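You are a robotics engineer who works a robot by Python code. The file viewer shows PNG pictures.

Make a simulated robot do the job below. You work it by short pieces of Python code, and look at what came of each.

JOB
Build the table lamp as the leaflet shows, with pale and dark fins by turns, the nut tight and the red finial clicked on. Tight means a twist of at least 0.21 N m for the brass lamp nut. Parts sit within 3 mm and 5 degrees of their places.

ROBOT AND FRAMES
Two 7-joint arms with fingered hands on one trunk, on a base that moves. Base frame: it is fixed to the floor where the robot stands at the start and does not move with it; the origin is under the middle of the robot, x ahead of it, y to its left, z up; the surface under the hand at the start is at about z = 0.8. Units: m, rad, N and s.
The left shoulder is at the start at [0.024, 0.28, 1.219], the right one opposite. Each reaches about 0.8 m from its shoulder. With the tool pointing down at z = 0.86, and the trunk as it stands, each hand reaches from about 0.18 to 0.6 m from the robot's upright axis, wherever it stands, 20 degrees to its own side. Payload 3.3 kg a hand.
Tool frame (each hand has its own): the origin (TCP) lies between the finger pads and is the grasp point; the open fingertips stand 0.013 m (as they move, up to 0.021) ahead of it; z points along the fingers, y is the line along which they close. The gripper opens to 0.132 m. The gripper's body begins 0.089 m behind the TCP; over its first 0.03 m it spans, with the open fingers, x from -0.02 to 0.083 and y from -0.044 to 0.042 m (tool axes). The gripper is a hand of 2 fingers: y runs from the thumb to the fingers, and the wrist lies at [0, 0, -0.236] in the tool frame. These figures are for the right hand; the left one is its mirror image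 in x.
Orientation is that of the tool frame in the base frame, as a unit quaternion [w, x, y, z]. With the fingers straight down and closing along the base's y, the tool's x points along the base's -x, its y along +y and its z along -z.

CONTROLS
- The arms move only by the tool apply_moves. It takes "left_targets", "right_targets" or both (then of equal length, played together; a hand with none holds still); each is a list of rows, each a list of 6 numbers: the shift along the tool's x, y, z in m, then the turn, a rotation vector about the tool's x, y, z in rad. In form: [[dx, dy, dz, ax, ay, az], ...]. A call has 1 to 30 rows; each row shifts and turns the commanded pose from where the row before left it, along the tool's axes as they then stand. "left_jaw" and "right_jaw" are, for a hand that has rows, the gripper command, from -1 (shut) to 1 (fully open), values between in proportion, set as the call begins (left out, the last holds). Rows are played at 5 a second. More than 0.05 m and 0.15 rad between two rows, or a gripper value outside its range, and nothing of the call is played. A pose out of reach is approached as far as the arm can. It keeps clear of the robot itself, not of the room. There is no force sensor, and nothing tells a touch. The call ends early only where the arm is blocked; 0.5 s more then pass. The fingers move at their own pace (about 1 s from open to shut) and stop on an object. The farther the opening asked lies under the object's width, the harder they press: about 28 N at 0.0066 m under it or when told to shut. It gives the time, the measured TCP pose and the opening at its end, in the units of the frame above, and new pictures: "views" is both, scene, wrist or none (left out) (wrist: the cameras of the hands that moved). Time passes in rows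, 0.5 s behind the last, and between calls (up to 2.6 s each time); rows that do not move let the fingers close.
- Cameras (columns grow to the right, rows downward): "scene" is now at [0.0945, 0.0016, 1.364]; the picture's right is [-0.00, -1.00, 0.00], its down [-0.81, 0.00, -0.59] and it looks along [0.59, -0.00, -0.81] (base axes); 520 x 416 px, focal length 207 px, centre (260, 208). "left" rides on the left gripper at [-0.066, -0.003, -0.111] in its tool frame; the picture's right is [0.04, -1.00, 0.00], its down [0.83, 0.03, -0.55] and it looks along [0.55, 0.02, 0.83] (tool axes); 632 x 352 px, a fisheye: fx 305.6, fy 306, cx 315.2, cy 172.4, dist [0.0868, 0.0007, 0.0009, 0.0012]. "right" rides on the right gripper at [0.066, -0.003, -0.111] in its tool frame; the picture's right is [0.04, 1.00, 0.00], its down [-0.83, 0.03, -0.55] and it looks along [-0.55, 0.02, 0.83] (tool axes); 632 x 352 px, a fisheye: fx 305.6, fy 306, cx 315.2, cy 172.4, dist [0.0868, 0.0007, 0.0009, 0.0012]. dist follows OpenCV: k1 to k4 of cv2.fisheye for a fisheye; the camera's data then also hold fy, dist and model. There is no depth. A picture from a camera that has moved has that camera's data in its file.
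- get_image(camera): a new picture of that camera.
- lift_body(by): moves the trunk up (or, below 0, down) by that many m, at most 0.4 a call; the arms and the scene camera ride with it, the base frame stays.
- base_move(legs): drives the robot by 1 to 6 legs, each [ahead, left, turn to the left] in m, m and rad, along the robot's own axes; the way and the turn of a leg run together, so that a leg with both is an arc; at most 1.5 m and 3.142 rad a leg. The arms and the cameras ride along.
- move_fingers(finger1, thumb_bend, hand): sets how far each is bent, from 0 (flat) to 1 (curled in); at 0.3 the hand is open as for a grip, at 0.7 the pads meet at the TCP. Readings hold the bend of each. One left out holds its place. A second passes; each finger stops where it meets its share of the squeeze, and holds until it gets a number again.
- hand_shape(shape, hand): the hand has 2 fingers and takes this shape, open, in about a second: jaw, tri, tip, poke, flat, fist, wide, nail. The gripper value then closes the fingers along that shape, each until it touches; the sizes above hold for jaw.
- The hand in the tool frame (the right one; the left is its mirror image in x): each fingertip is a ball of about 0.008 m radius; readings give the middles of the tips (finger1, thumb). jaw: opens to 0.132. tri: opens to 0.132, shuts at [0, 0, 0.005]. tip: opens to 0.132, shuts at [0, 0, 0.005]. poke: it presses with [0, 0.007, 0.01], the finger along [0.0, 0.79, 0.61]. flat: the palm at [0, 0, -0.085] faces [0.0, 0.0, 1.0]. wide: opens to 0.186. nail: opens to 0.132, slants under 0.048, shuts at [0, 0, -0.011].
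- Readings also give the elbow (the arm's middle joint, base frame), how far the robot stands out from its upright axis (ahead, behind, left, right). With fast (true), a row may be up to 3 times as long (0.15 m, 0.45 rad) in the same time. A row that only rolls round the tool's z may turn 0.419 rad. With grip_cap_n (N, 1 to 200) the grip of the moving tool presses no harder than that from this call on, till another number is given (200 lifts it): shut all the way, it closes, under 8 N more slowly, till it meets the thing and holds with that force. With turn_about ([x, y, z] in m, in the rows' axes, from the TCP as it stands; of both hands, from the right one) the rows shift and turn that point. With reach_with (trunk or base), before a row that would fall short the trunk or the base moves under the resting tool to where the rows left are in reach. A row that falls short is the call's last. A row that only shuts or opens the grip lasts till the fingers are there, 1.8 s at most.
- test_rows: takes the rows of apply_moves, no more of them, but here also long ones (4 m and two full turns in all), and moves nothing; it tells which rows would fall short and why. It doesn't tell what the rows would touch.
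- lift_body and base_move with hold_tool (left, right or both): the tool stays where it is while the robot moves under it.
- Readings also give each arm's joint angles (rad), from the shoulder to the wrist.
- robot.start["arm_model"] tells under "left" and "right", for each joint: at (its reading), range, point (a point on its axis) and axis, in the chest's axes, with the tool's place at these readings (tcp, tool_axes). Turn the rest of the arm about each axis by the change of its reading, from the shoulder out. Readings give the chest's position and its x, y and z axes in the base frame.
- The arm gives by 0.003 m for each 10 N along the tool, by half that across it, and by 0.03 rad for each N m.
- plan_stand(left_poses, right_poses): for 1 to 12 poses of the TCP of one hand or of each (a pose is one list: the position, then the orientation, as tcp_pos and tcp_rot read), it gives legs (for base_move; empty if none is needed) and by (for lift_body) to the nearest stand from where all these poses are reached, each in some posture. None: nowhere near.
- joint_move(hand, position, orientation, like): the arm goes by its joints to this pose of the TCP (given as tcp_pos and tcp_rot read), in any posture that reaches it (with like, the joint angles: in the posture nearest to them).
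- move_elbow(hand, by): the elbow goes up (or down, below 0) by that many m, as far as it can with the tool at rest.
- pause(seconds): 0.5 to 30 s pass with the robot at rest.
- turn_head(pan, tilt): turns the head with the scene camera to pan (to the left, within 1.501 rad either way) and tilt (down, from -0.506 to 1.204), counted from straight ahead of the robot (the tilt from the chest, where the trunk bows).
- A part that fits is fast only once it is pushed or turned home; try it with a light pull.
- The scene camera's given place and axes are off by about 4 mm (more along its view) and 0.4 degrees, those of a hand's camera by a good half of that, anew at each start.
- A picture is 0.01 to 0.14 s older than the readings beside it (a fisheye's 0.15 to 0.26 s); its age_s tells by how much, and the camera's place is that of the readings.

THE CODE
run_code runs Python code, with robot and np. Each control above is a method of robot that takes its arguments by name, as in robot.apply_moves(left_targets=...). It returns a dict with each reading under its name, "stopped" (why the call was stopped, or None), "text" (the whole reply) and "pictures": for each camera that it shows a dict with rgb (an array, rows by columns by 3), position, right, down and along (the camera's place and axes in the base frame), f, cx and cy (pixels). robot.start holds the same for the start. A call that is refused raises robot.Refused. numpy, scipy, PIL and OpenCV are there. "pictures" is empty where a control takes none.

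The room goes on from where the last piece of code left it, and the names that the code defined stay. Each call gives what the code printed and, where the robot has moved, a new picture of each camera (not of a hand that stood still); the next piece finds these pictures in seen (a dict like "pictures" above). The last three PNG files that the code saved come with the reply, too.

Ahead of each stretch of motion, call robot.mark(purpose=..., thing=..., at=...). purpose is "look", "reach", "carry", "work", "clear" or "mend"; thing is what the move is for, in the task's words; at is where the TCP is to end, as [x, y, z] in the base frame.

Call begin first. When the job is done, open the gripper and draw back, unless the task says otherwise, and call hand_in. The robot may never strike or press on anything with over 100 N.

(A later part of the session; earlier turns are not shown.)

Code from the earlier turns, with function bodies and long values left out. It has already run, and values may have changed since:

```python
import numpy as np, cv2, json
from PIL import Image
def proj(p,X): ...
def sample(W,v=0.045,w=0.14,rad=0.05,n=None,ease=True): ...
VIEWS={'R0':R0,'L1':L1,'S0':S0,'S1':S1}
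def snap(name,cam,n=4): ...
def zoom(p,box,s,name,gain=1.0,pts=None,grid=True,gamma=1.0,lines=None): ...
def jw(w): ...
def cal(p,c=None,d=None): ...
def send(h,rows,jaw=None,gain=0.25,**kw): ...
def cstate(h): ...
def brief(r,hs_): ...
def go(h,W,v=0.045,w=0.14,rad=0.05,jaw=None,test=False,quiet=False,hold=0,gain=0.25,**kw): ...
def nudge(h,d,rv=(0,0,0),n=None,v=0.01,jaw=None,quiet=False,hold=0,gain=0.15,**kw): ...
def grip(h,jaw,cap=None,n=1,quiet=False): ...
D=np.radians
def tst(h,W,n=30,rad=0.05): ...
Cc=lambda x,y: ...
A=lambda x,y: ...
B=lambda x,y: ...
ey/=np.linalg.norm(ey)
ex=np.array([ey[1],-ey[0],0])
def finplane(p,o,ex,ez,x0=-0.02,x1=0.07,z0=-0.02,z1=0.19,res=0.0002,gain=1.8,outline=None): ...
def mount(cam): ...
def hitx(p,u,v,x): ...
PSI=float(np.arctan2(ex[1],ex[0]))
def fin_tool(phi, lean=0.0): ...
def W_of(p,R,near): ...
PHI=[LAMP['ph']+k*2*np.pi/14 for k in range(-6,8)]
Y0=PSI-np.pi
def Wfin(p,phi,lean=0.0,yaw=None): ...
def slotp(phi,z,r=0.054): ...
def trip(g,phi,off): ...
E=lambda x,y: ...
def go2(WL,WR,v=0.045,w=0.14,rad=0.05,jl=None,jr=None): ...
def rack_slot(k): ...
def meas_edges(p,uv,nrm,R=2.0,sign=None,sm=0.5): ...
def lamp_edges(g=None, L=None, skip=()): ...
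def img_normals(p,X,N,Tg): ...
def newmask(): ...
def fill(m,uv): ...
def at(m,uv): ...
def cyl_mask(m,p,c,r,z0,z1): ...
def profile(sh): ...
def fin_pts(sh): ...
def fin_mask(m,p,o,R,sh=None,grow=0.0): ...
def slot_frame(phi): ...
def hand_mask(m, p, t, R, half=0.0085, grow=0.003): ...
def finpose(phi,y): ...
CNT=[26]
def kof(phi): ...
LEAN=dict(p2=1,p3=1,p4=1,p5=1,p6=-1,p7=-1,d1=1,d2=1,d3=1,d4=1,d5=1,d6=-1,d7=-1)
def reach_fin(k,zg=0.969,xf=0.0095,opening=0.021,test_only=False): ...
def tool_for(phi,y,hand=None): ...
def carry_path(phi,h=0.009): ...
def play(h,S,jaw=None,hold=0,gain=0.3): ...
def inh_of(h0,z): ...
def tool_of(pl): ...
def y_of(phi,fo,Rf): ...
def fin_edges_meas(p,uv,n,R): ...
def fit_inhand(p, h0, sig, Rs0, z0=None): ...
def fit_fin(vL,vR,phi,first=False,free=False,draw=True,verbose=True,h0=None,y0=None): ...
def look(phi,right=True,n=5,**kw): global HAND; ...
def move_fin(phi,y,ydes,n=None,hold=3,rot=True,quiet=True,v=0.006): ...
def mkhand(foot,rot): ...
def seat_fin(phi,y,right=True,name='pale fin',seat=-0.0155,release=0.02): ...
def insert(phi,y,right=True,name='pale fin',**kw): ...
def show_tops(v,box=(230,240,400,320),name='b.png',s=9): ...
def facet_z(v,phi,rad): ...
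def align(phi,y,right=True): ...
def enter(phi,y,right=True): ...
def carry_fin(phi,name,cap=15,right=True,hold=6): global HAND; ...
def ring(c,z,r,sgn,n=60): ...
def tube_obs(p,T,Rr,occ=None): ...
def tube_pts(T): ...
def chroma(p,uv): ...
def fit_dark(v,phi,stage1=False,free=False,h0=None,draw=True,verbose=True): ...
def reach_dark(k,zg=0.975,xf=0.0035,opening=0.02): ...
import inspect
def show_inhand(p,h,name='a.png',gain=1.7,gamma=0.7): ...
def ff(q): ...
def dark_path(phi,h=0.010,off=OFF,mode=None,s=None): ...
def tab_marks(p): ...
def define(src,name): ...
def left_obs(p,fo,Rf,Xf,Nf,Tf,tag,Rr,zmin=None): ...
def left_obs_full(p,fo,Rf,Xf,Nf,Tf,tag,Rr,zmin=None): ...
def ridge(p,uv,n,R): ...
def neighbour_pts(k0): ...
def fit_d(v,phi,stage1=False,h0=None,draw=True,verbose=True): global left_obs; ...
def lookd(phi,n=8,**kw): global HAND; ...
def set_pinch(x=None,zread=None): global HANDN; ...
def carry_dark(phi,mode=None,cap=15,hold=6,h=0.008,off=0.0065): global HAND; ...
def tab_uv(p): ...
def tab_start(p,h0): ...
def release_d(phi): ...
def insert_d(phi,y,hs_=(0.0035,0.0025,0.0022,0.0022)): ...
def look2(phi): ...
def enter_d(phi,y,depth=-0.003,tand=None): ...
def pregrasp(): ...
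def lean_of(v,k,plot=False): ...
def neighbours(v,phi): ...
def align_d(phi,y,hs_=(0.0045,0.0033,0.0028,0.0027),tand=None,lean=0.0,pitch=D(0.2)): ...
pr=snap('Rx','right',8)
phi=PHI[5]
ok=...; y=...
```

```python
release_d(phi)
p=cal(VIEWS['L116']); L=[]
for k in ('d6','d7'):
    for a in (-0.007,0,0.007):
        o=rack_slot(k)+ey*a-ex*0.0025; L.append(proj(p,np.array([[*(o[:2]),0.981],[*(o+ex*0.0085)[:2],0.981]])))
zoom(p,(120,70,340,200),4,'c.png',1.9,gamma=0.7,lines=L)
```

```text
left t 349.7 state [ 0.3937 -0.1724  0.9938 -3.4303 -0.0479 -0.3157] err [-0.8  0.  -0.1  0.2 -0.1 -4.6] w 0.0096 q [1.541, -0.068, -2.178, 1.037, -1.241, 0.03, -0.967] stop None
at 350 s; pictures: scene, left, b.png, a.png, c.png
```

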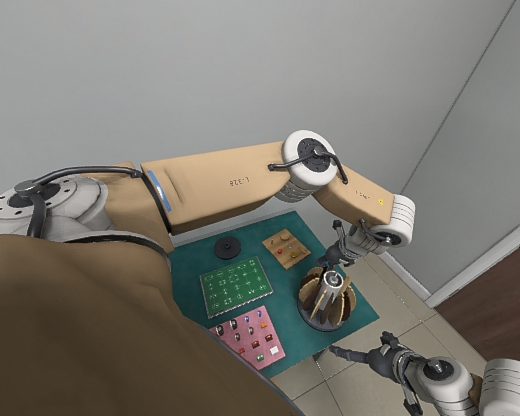

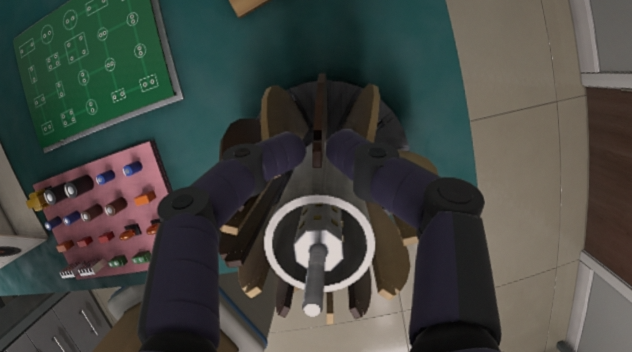

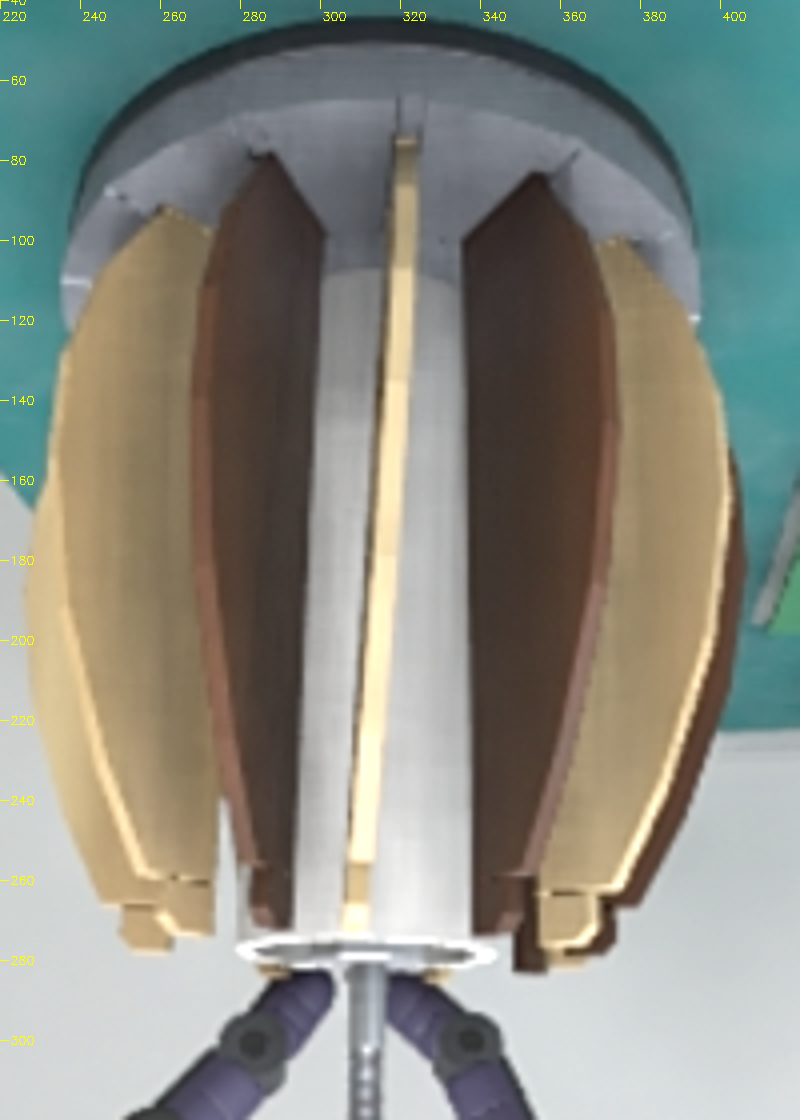

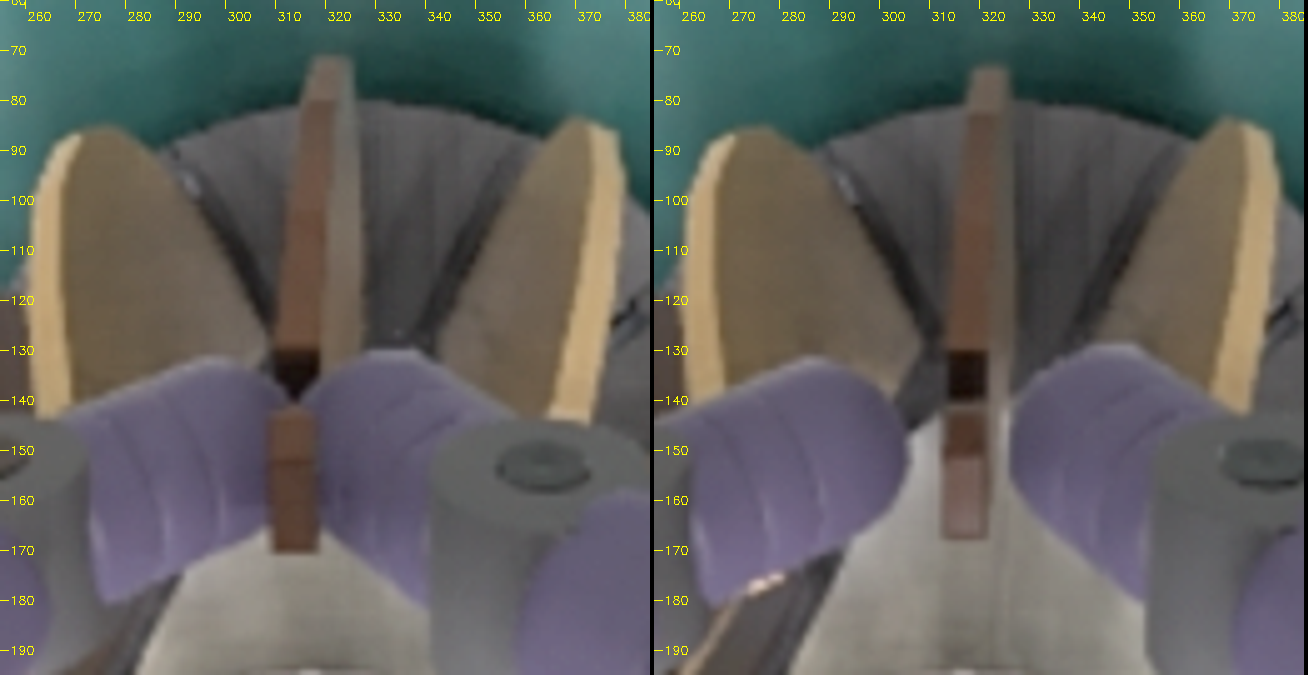

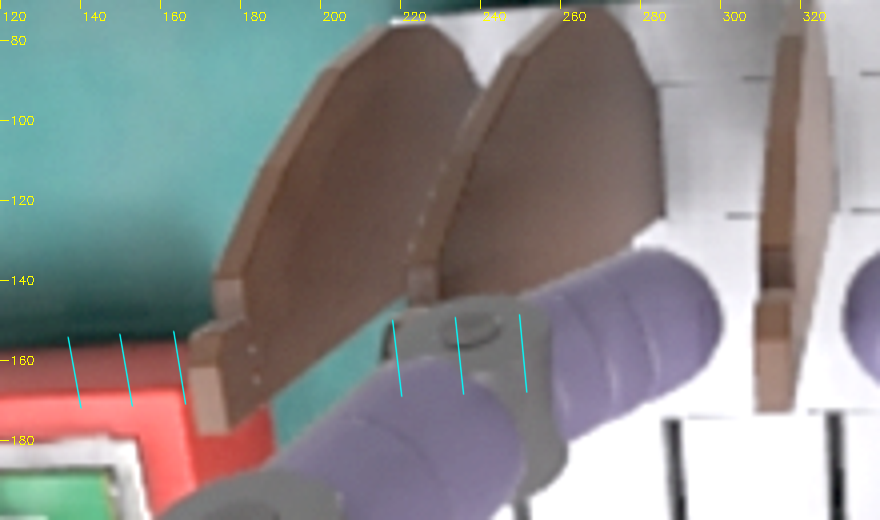

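```python
def reach_above(k,zg=0.979,xf=0.001,opening=0.0125,hov=0.028):
    s=cstate('left'); g=rack_slot(k)+ex*xf+ey*(0.003*LEAN[k]); g[2]=zg
    up=s.copy(); up[2]=1.075; far=(s[0]<0.36 or s[1]<-0.2)
    mid=Wfin([0.66,0.04,1.045],0.7*Y0+0.3*s[3]+np.pi); pre=Wfin([0.735,0.29,1.035],PSI); W=[up]; rad=[0.03]
    if far or abs(s[3]-Y0)>1.2: W.append(Wfin([0.48,-0.10,1.075],0.3*Y0+0.7*s[3]+np.pi)); rad.append(0.06)
    W+=[mid,pre,Wfin(g+[0,0,0.055],PSI),Wfin(g+[0,0,hov],PSI)]; rad+=[0.12,0.04,0.02]
    robot.mark(purpose="reach", thing="dark fin", at=[float(x) for x in g])
    if not go('left',W+[Wfin(g,PSI)],rad=rad+[0.001],test=True): return None
    S=sample([s]+W,rad=rad); n0=int(np.argmax(S[:,2]>s[2]+0.03))+1
    ok=play('left',S[:n0],gain=0) and play('left',S[n0:],jaw=jw(opening),hold=3)
    CNT[0]+=1; p=cal(snap('L%d'%CNT[0],'left',5)); L=[]
    for kk in ('d6','d7'):
        for a in (-0.007,0,0.007):
            o=rack_slot(kk)+ey*a-ex*0.0035; L.append(proj(p,np.array([[*(o[:2]),0.981],[*(o+ex*0.0085)[:2],0.981]])))
    zoom(p,(200,50,400,210),5,'b.png',1.9,gamma=0.7,lines=L); return g
g=reach_above('d6')
```

```text
24 rows every row is in reach
left t 351.1 state [ 0.3939 -0.1698  1.0514 -3.4303 -0.0496 -0.3135] err [-0.9  2.4  0.  -1.4  2.1 -5.1] w 0.0097 q [1.689, -0.023, -2.149, 1.199, -1.297, 0.091, -0.902] stop None
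left t 356.8 state [ 0.7854  0.5557  1.0042 -3.2002 -0.0187 -0.2965] err [-0.7  0.6 -2.8 -1.1  2.9 -0.9] w 0.0134 q [1.372, 2.307, -2.332, 1.267, -0.417, 0.264, -2.73] stop None
at 357 s; pictures: scene, left, b.png
```

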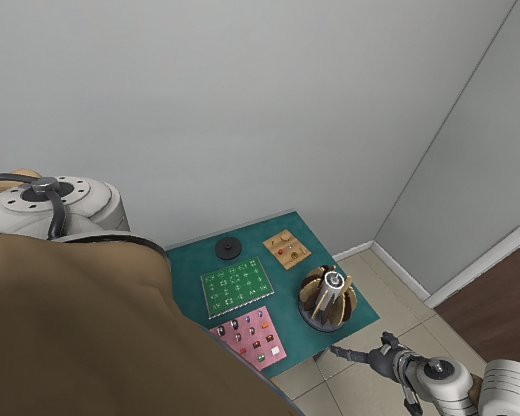

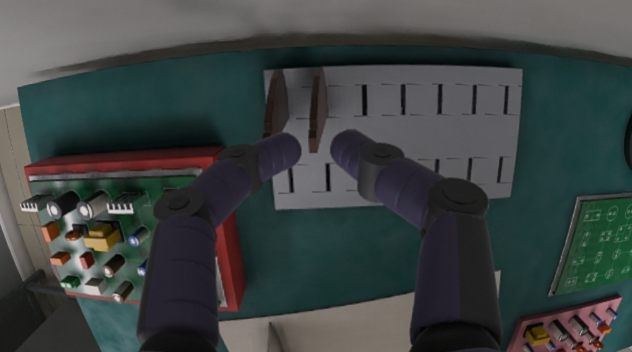

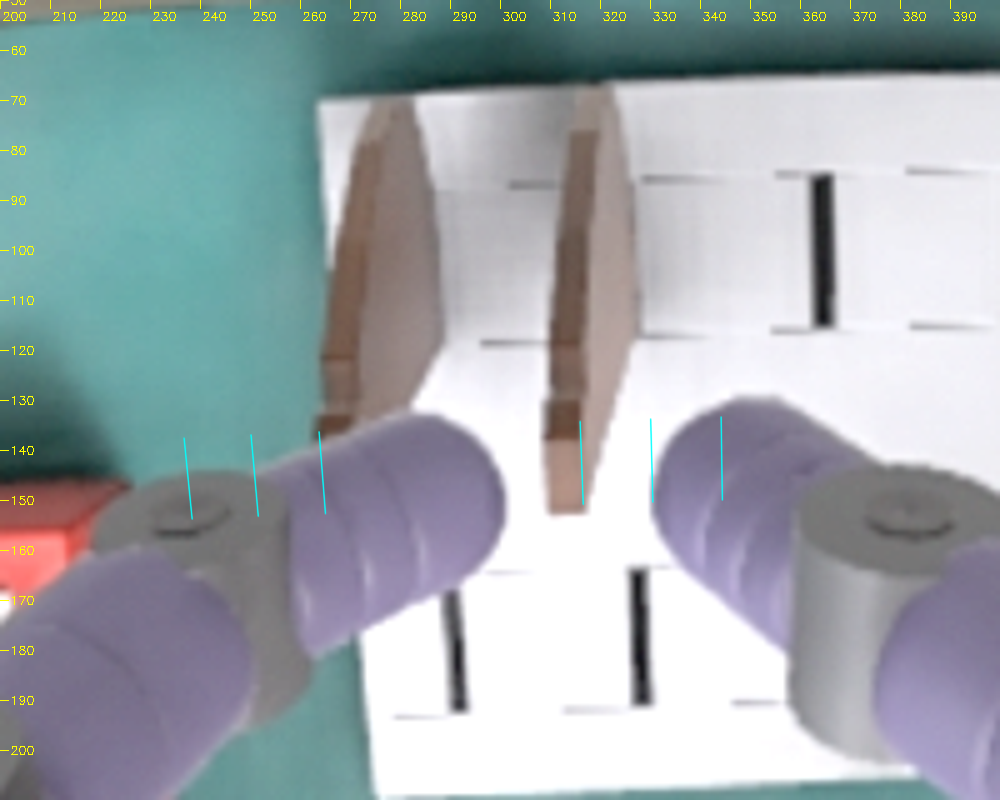

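```python
g=g+ey*0.0005
play('left',np.array([Wfin(g+[0,0,z],PSI) for z in (0.017,0.008,0.0)]),hold=2)
CNT[0]+=1; snap('L%d'%CNT[0],'left',5); a=pregrasp()
```

```text
left t 357.8 state [ 0.7846  0.5555  0.9784 -3.2002 -0.0207 -0.2965] err [-1.5 -0.1 -0.6 -3.1  3.  -1.2] w 0.0134 q [1.478, 2.276, -2.438, 1.194, -0.387, 0.26, -2.745] stop None
tab [312.5 166.6] radial, lateral offset (mm) [0.6 1.3] z 0.9784
at 358 s; pictures: scene, left, b.png
```

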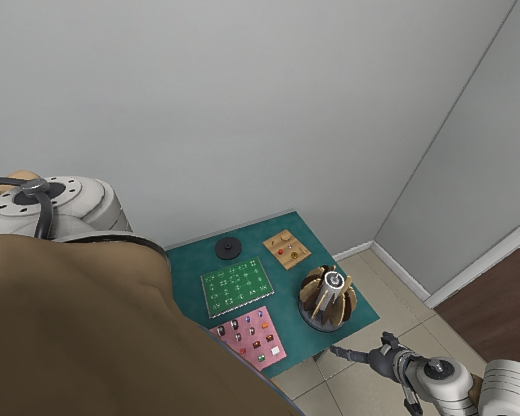

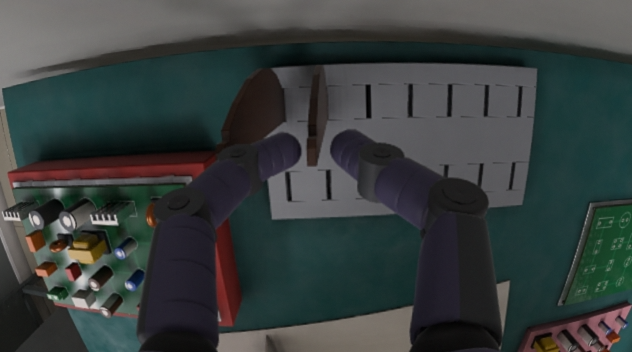

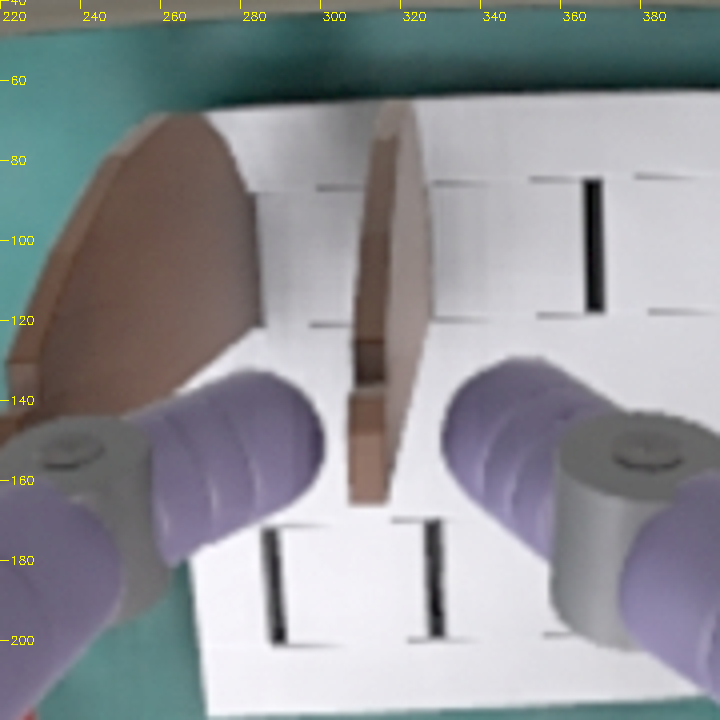

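```python
LEAN['d7']=2.2
phi=PHI[3]
ok=carry_dark(phi,'side',off=0.007,h=0.009)
if ok: y=lookd(phi,stage1=True); l=neighbours('L%d'%CNT[0],phi)
```

```text
27 rows every row is in reach
left t 367.3 state [ 0.3705 -0.1991  1.0038 -4.3187 -0.277  -0.1653] err [ 0.7 -0.1 -2.  -1.6 -3.8  1.3] w 0.0009 q [1.473, 0.166, -1.906, 1.311, -1.159, -0.328, -1.864] stop None
   foot by its own outline minus by the curved edge (mm) -0.69
   junction offsets [-0.59, -0.41] tube [-0.26  0.46  0.21 -0.05  0.49] slot pts 24 neighbour pts 95
L124 foot rad,tan,up [-0.23  9.64  8.16] lean,pitch,yaw [ 0.54 -0.03  1.17] | [] | hand [ 44.6  -5.1 165.8]
neighbours lean (deg; + is toward the lower slot) [ 2.2 -0.3]
at 367 s; pictures: scene, left, a.png
```

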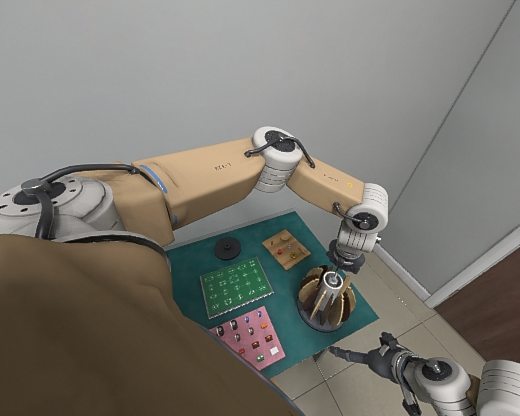

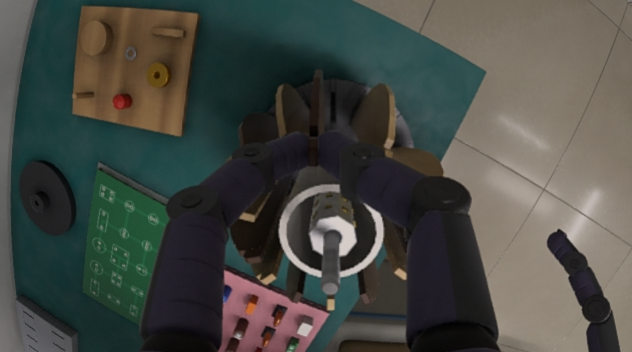

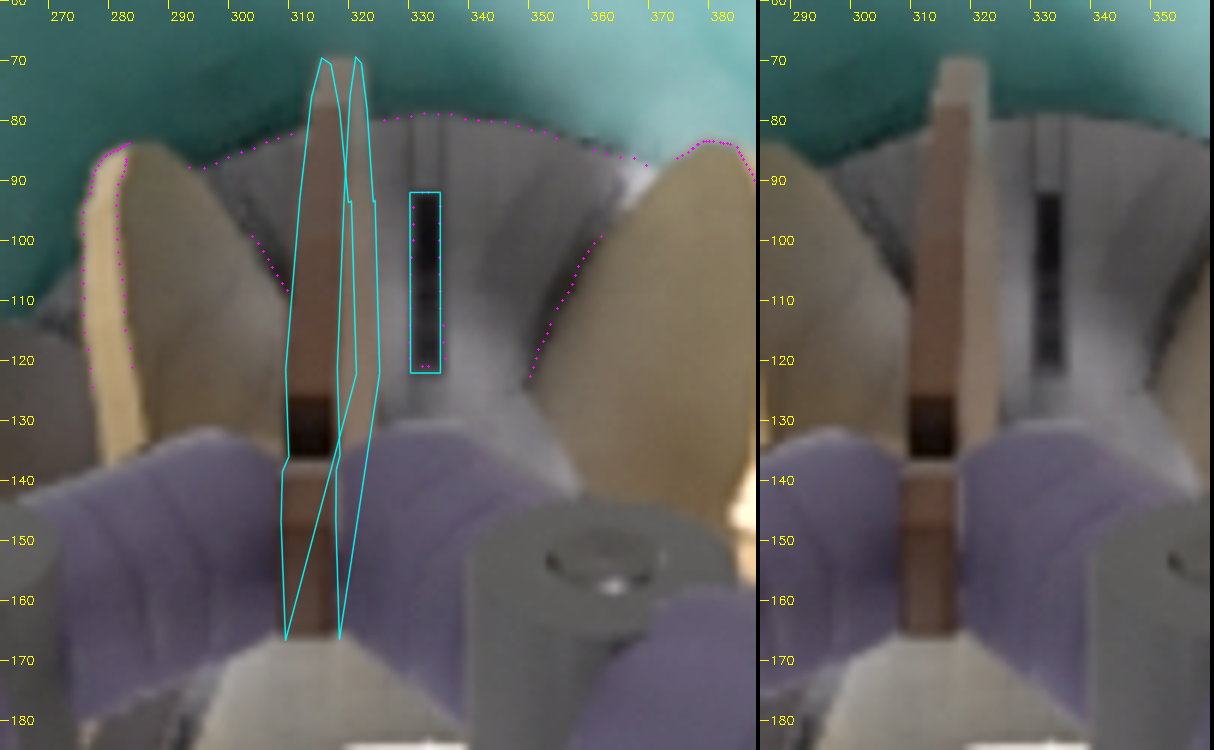

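```python
y,ok=align_d(phi,y,hs_=(0.004,0.003,0.0028,0.0027),tand=0.0,lean=D(0.2)); Image.open('a.png').save('b.png')
if ok: y,ok=enter_d(phi,y,tand=0.0)
print(ok)
```

```text
L125 foot rad,tan,up [-1.    0.64  4.35] lean,pitch,yaw [0.25 0.42 0.27] | [(30, 0.24), (25, 0.2), (98, 0.15), (90, 0.09)] | hand [ 44.3  -4.9 165.9]
L126 foot rad,tan,up [ 0.04 -0.36  2.57] lean,pitch,yaw [0.27 0.45 0.22] | [(29, 0.25), (24, 0.2), (101, 0.12), (90, 0.12)] | hand [ 44.5  -4.9 165.8]
L127 foot rad,tan,up [ 0.19  0.22 -3.77] lean,pitch,yaw [0.14 0.4  0.33] | [(30, 0.23), (25, 0.2), (107, 0.13), (90, 0.12)] | hand [ 44.4  -5.1 165.9]
   asked 5.6 sank by reading 6.0 by picture 6.3
True
at 372 s; pictures: scene, left, b.png, a.png
```

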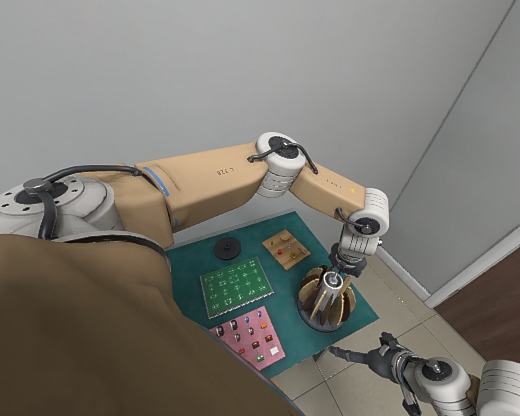

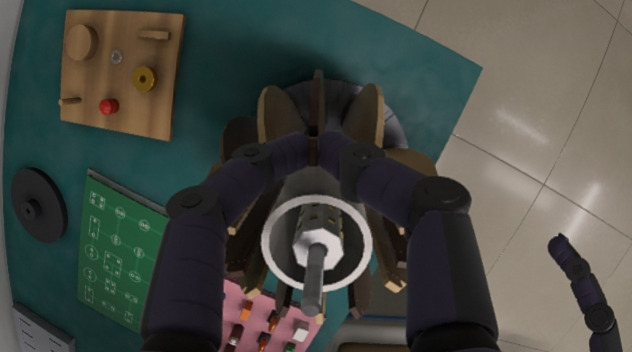

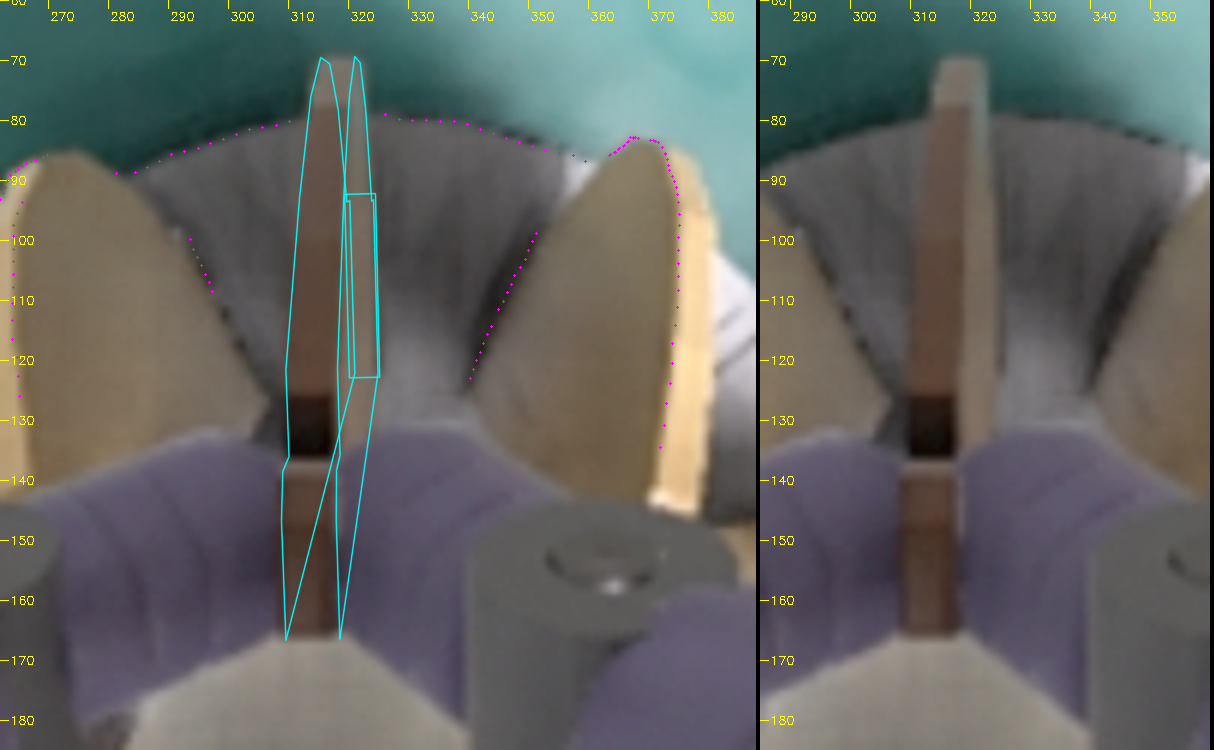

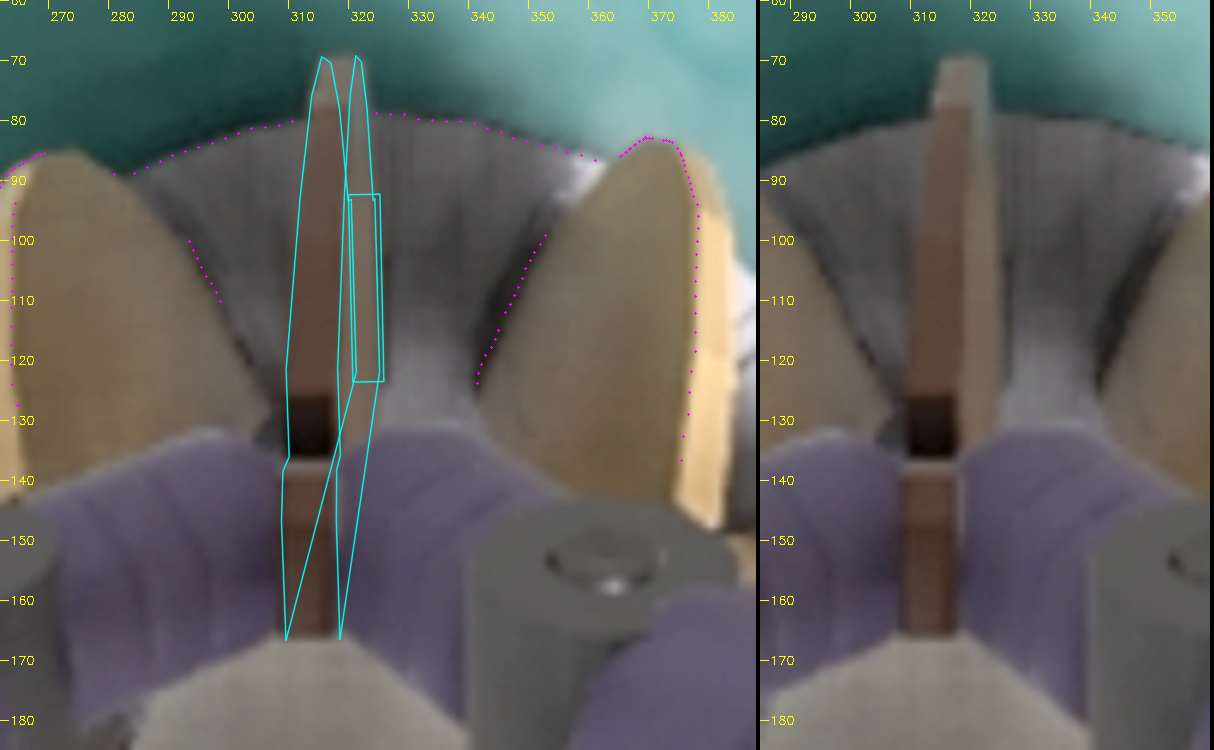

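```python
release_d(phi)
```

```text
left t 373.2 state [ 0.3633 -0.2031  0.9929 -4.335  -0.2748 -0.1508] err [ 0.2  1.8 -1.2  1.7  0.1  3.3] w 0.0095 q [1.45, 0.136, -1.918, 1.246, -1.122, -0.312, -1.911] stop None
at 373 s; pictures: scene, left, b.png, a.png
```

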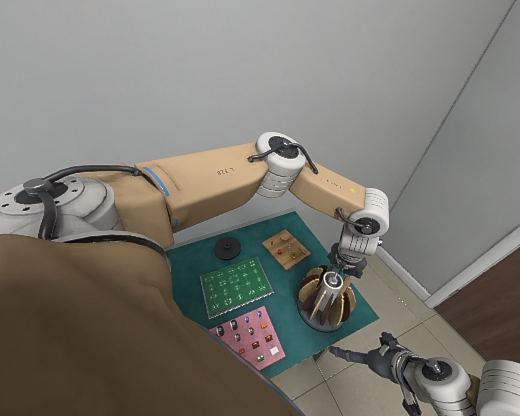

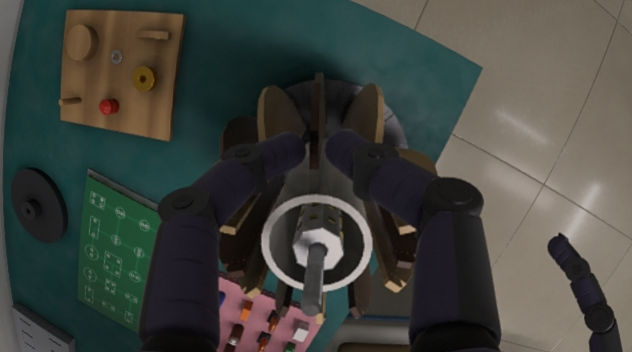

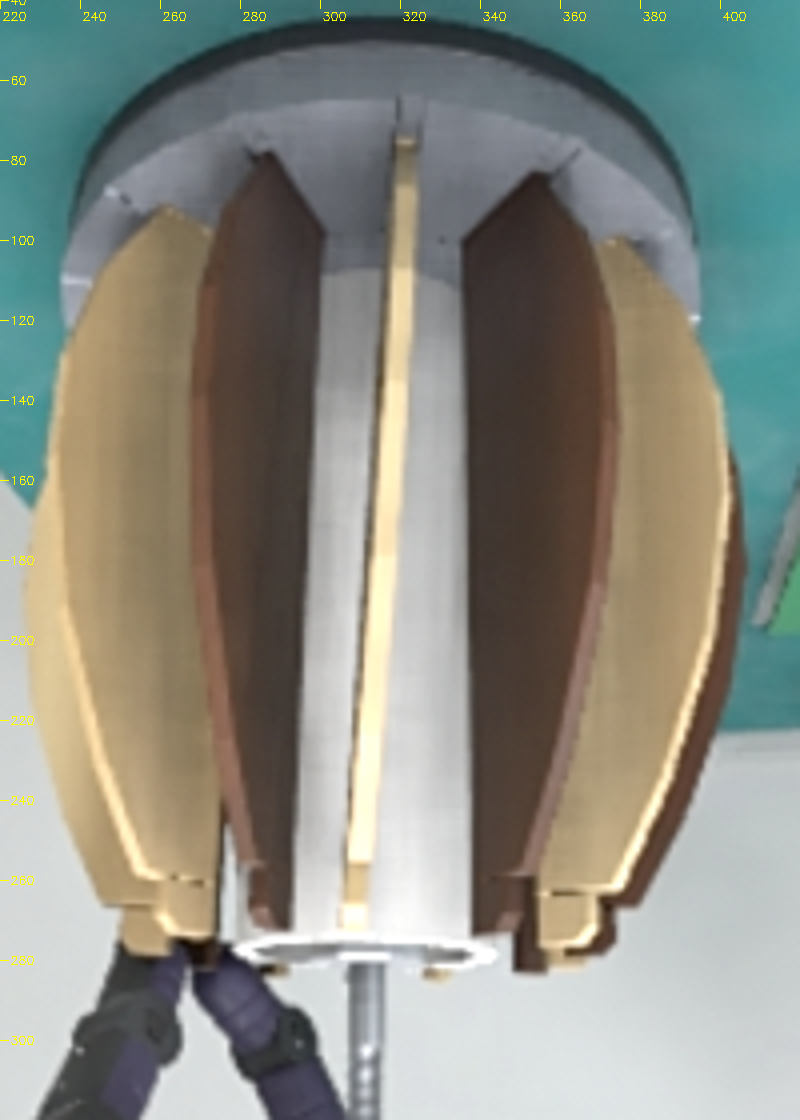

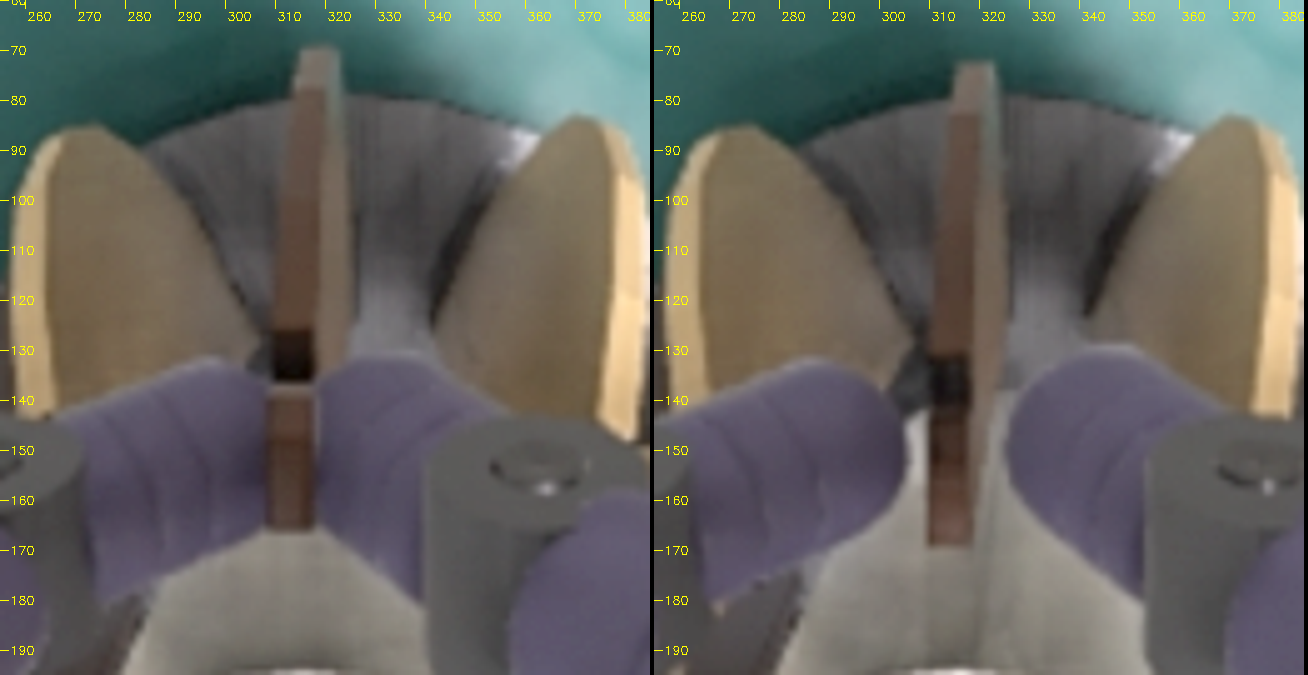

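```python
ok=reach_dark('d7',zg=0.979,xf=0.0015,opening=0.04)
a=pregrasp()
```

```text
26 rows every row is in reach
left t 374.4 state [ 0.3874 -0.1826  1.0778 -4.2738 -0.2695 -0.1546] err [ 0.6  1.   2.8 -2.   3.5 -5.6] w 0.0092 q [1.665, 0.271, -1.888, 1.552, -1.269, -0.22, -1.689] stop None
left t 380.6 state [ 0.7887  0.5966  0.9782 -3.2003 -0.0149 -0.3029] err [-0.2  0.8 -0.8  2.6 -3.4 -0.3] w 0.0407 q [1.555, 2.272, -2.517, 0.993, -0.377, 0.394, -2.82] stop None
tab [316. 171.] radial, lateral offset (mm) [-1.3 -0.1] z 0.9782
at 381 s; pictures: scene, left, b.png
```

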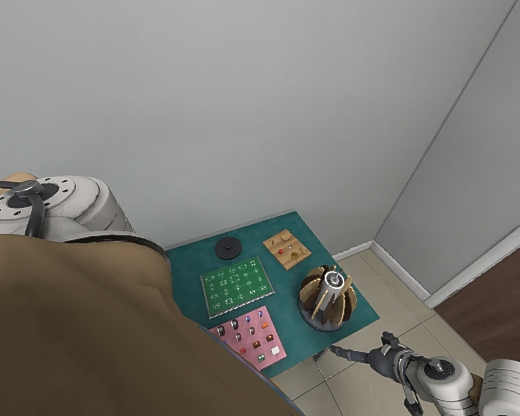

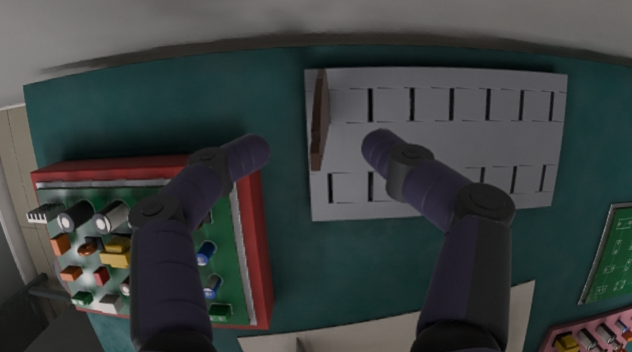

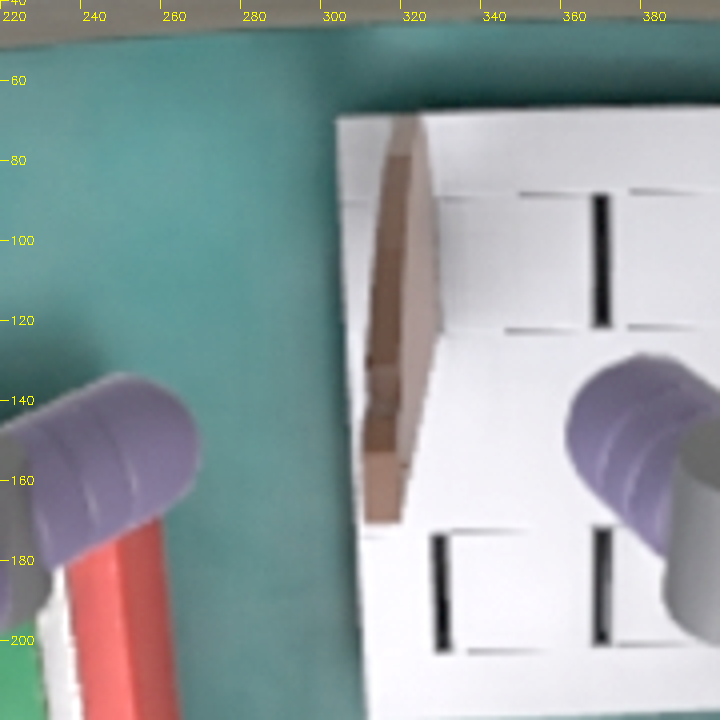

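```python
src=inspect.getsource(carry_dark).replace("h=0.008,off=0.0065)","h=0.008,off=0.0065,lean=0.0,off0=0.0)").replace("[0,off,h,0,0,0]","[0,off,h,lean,D(0.5),0]").replace("[0,0,h,0,0,0]","[0,off0,h,lean,D(0.5),0]"); define(src,'carry_dark')
phi=PHI[1]
ok=carry_dark(phi,'top',off=0.0065,h=0.009,lean=D(1.0),off0=-0.003)
if ok: y=lookd(phi,stage1=True); l=neighbours('L%d'%CNT[0],phi)
```

```text
31 rows every row is in reach
left t 392.0 state [ 0.3237 -0.205   1.0037 -5.2155 -0.2971  0.0925] err [ 0.1 -1.  -2.   2.  -2.1  4.9] w 0.0003 q [1.593, 0.202, -2.128, 1.419, -0.78, -0.096, -2.677] stop None
   foot by its own outline minus by the curved edge (mm) -0.18
   junction offsets [-0.71, -1.1] tube [ 0.29  0.22  0.03 -0.01  0.18] slot pts 24 neighbour pts 78
L130 foot rad,tan,up [-0.07 11.78  8.67] lean,pitch,yaw [1.68 1.08 0.77] | [] | hand [ 46.7  -3.2 165.1]
neighbours lean (deg; + is toward the lower slot) [-0.1  1.8]
at 392 s; pictures: scene, left, a.png
```

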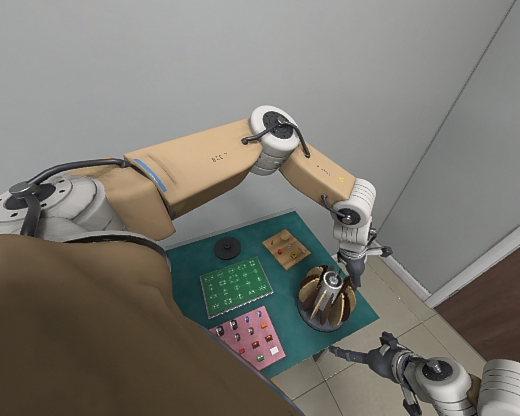

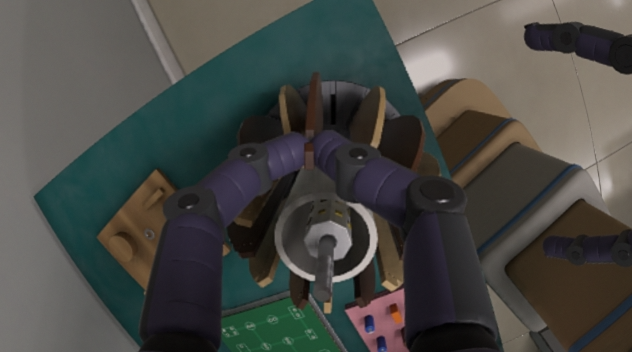

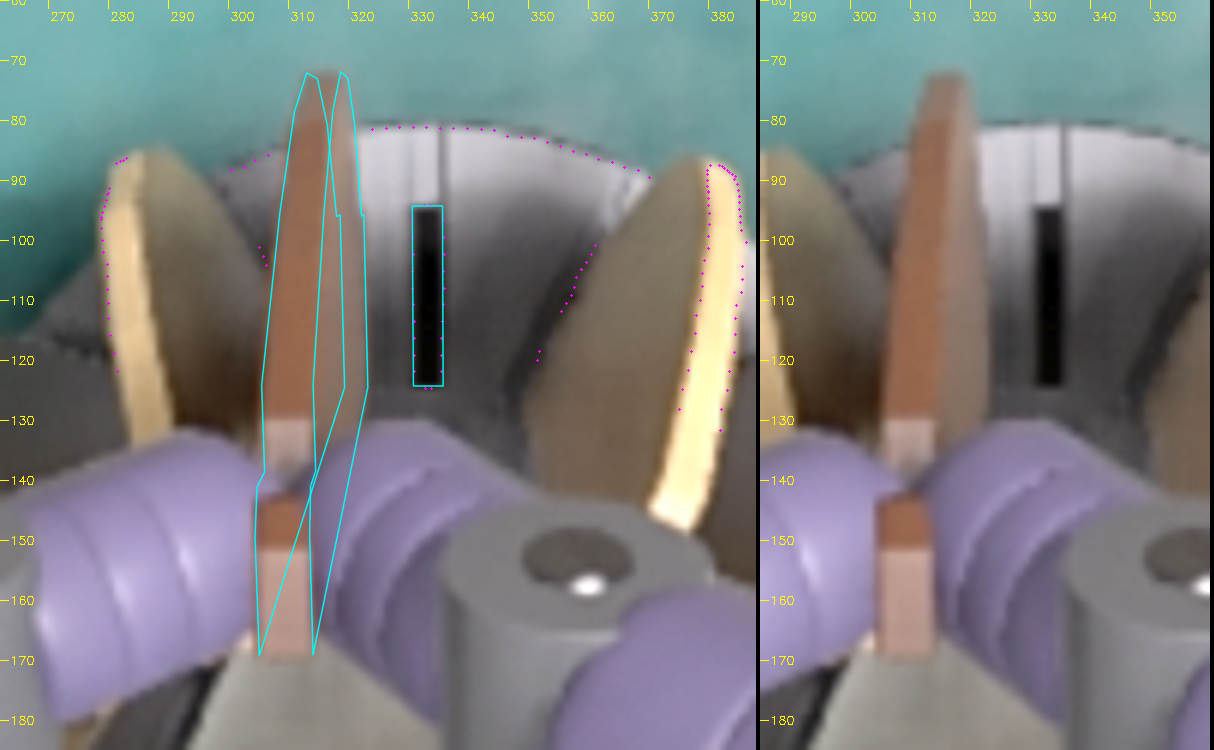

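```python
y,ok=align_d(phi,y,hs_=(0.004,0.003,0.0028,0.0027),tand=0.0,lean=D(0.9),pitch=D(0.8)); Image.open('a.png').save('b.png')
if ok: y,ok=enter_d(phi,y,tand=0.0); neighbours('L%d'%CNT[0],phi)
print(ok)
```

```text
L131 foot rad,tan,up [ 0.5  -0.52  4.84] lean,pitch,yaw [ 1.08  0.57 -0.24] | [(25, 0.2), (12, 0.45), (97, 0.1), (75, 0.16)] | hand [ 46.8  -3.  165.1]
L132 foot rad,tan,up [ 0.48 -0.35  3.06] lean,pitch,yaw [ 1.08  0.55 -0.14] | [(23, 0.19), (14, 0.3), (98, 0.11), (73, 0.12)] | hand [ 46.8  -3.1 165.1]
L133 foot rad,tan,up [ 0.48  0.27 -2.16] lean,pitch,yaw [ 1.02  0.59 -0.17] | [(25, 0.32), (12, 0.2), (100, 0.11), (75, 0.14)] | hand [ 46.8  -3.1 165.1]
   asked 6.1 sank by reading 5.7 by picture 5.2
neighbours lean (deg; + is toward the lower slot) [-0.1  1.9]
True
at 397 s; pictures: scene, left, b.png, a.png
```

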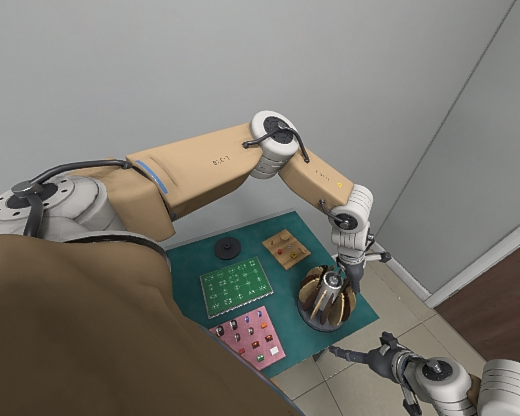

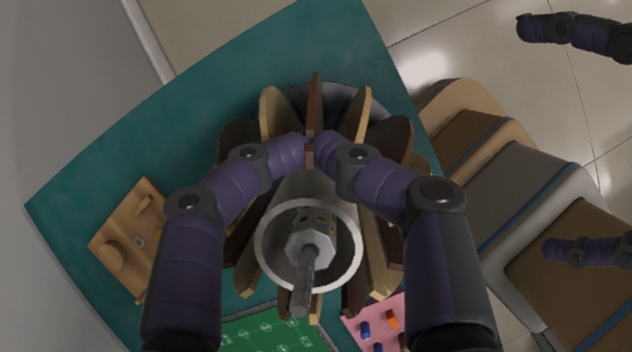

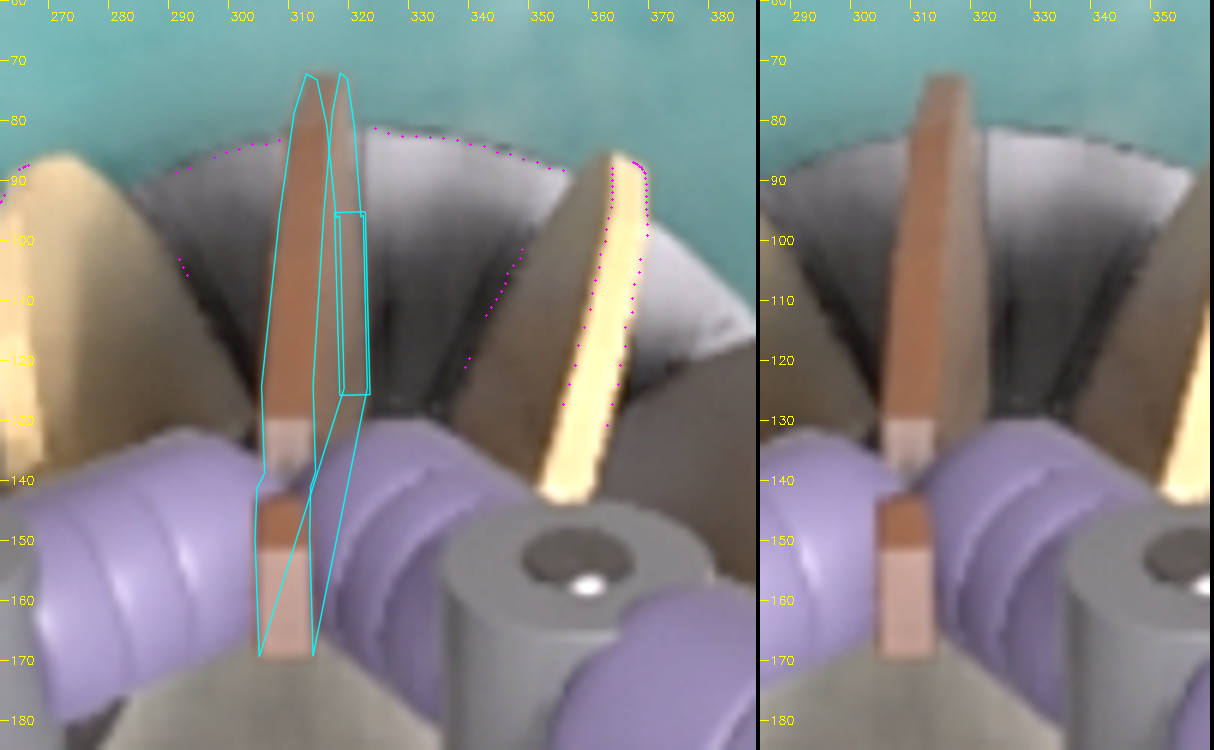

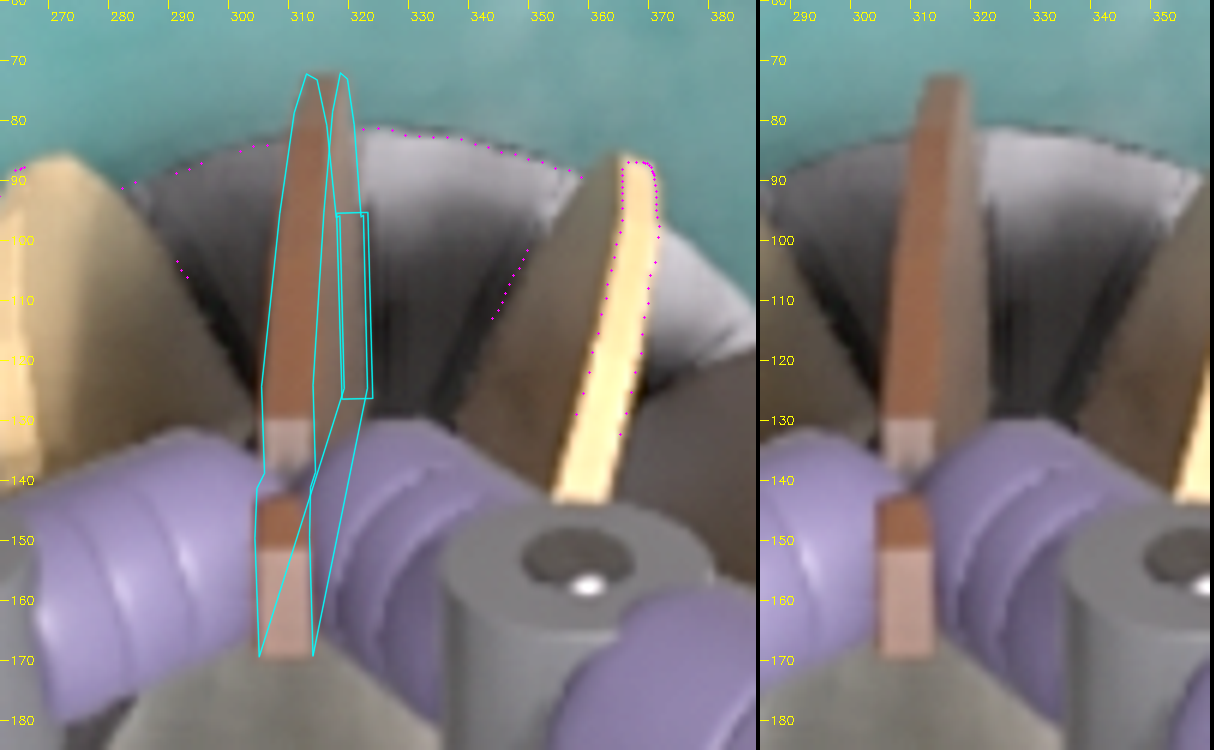

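```python
move_fin(phi,y,[y[0],0.0,-0.004,D(-0.3),D(0.3),y[5]],rot=True,n=6,hold=2)
y=lookd(phi); neighbours('L%d'%CNT[0],phi)
```

```text
L134 foot rad,tan,up [ 0.47  0.62 -4.43] lean,pitch,yaw [-0.4   0.5  -0.35] | [(22, 0.25), (9, 0.36), (105, 0.1), (66, 0.19)] | hand [ 46.9  -3.  165.1]
neighbours lean (deg; + is toward the lower slot) [-0.1  0.4]
at 398 s; pictures: scene, left, a.png
```

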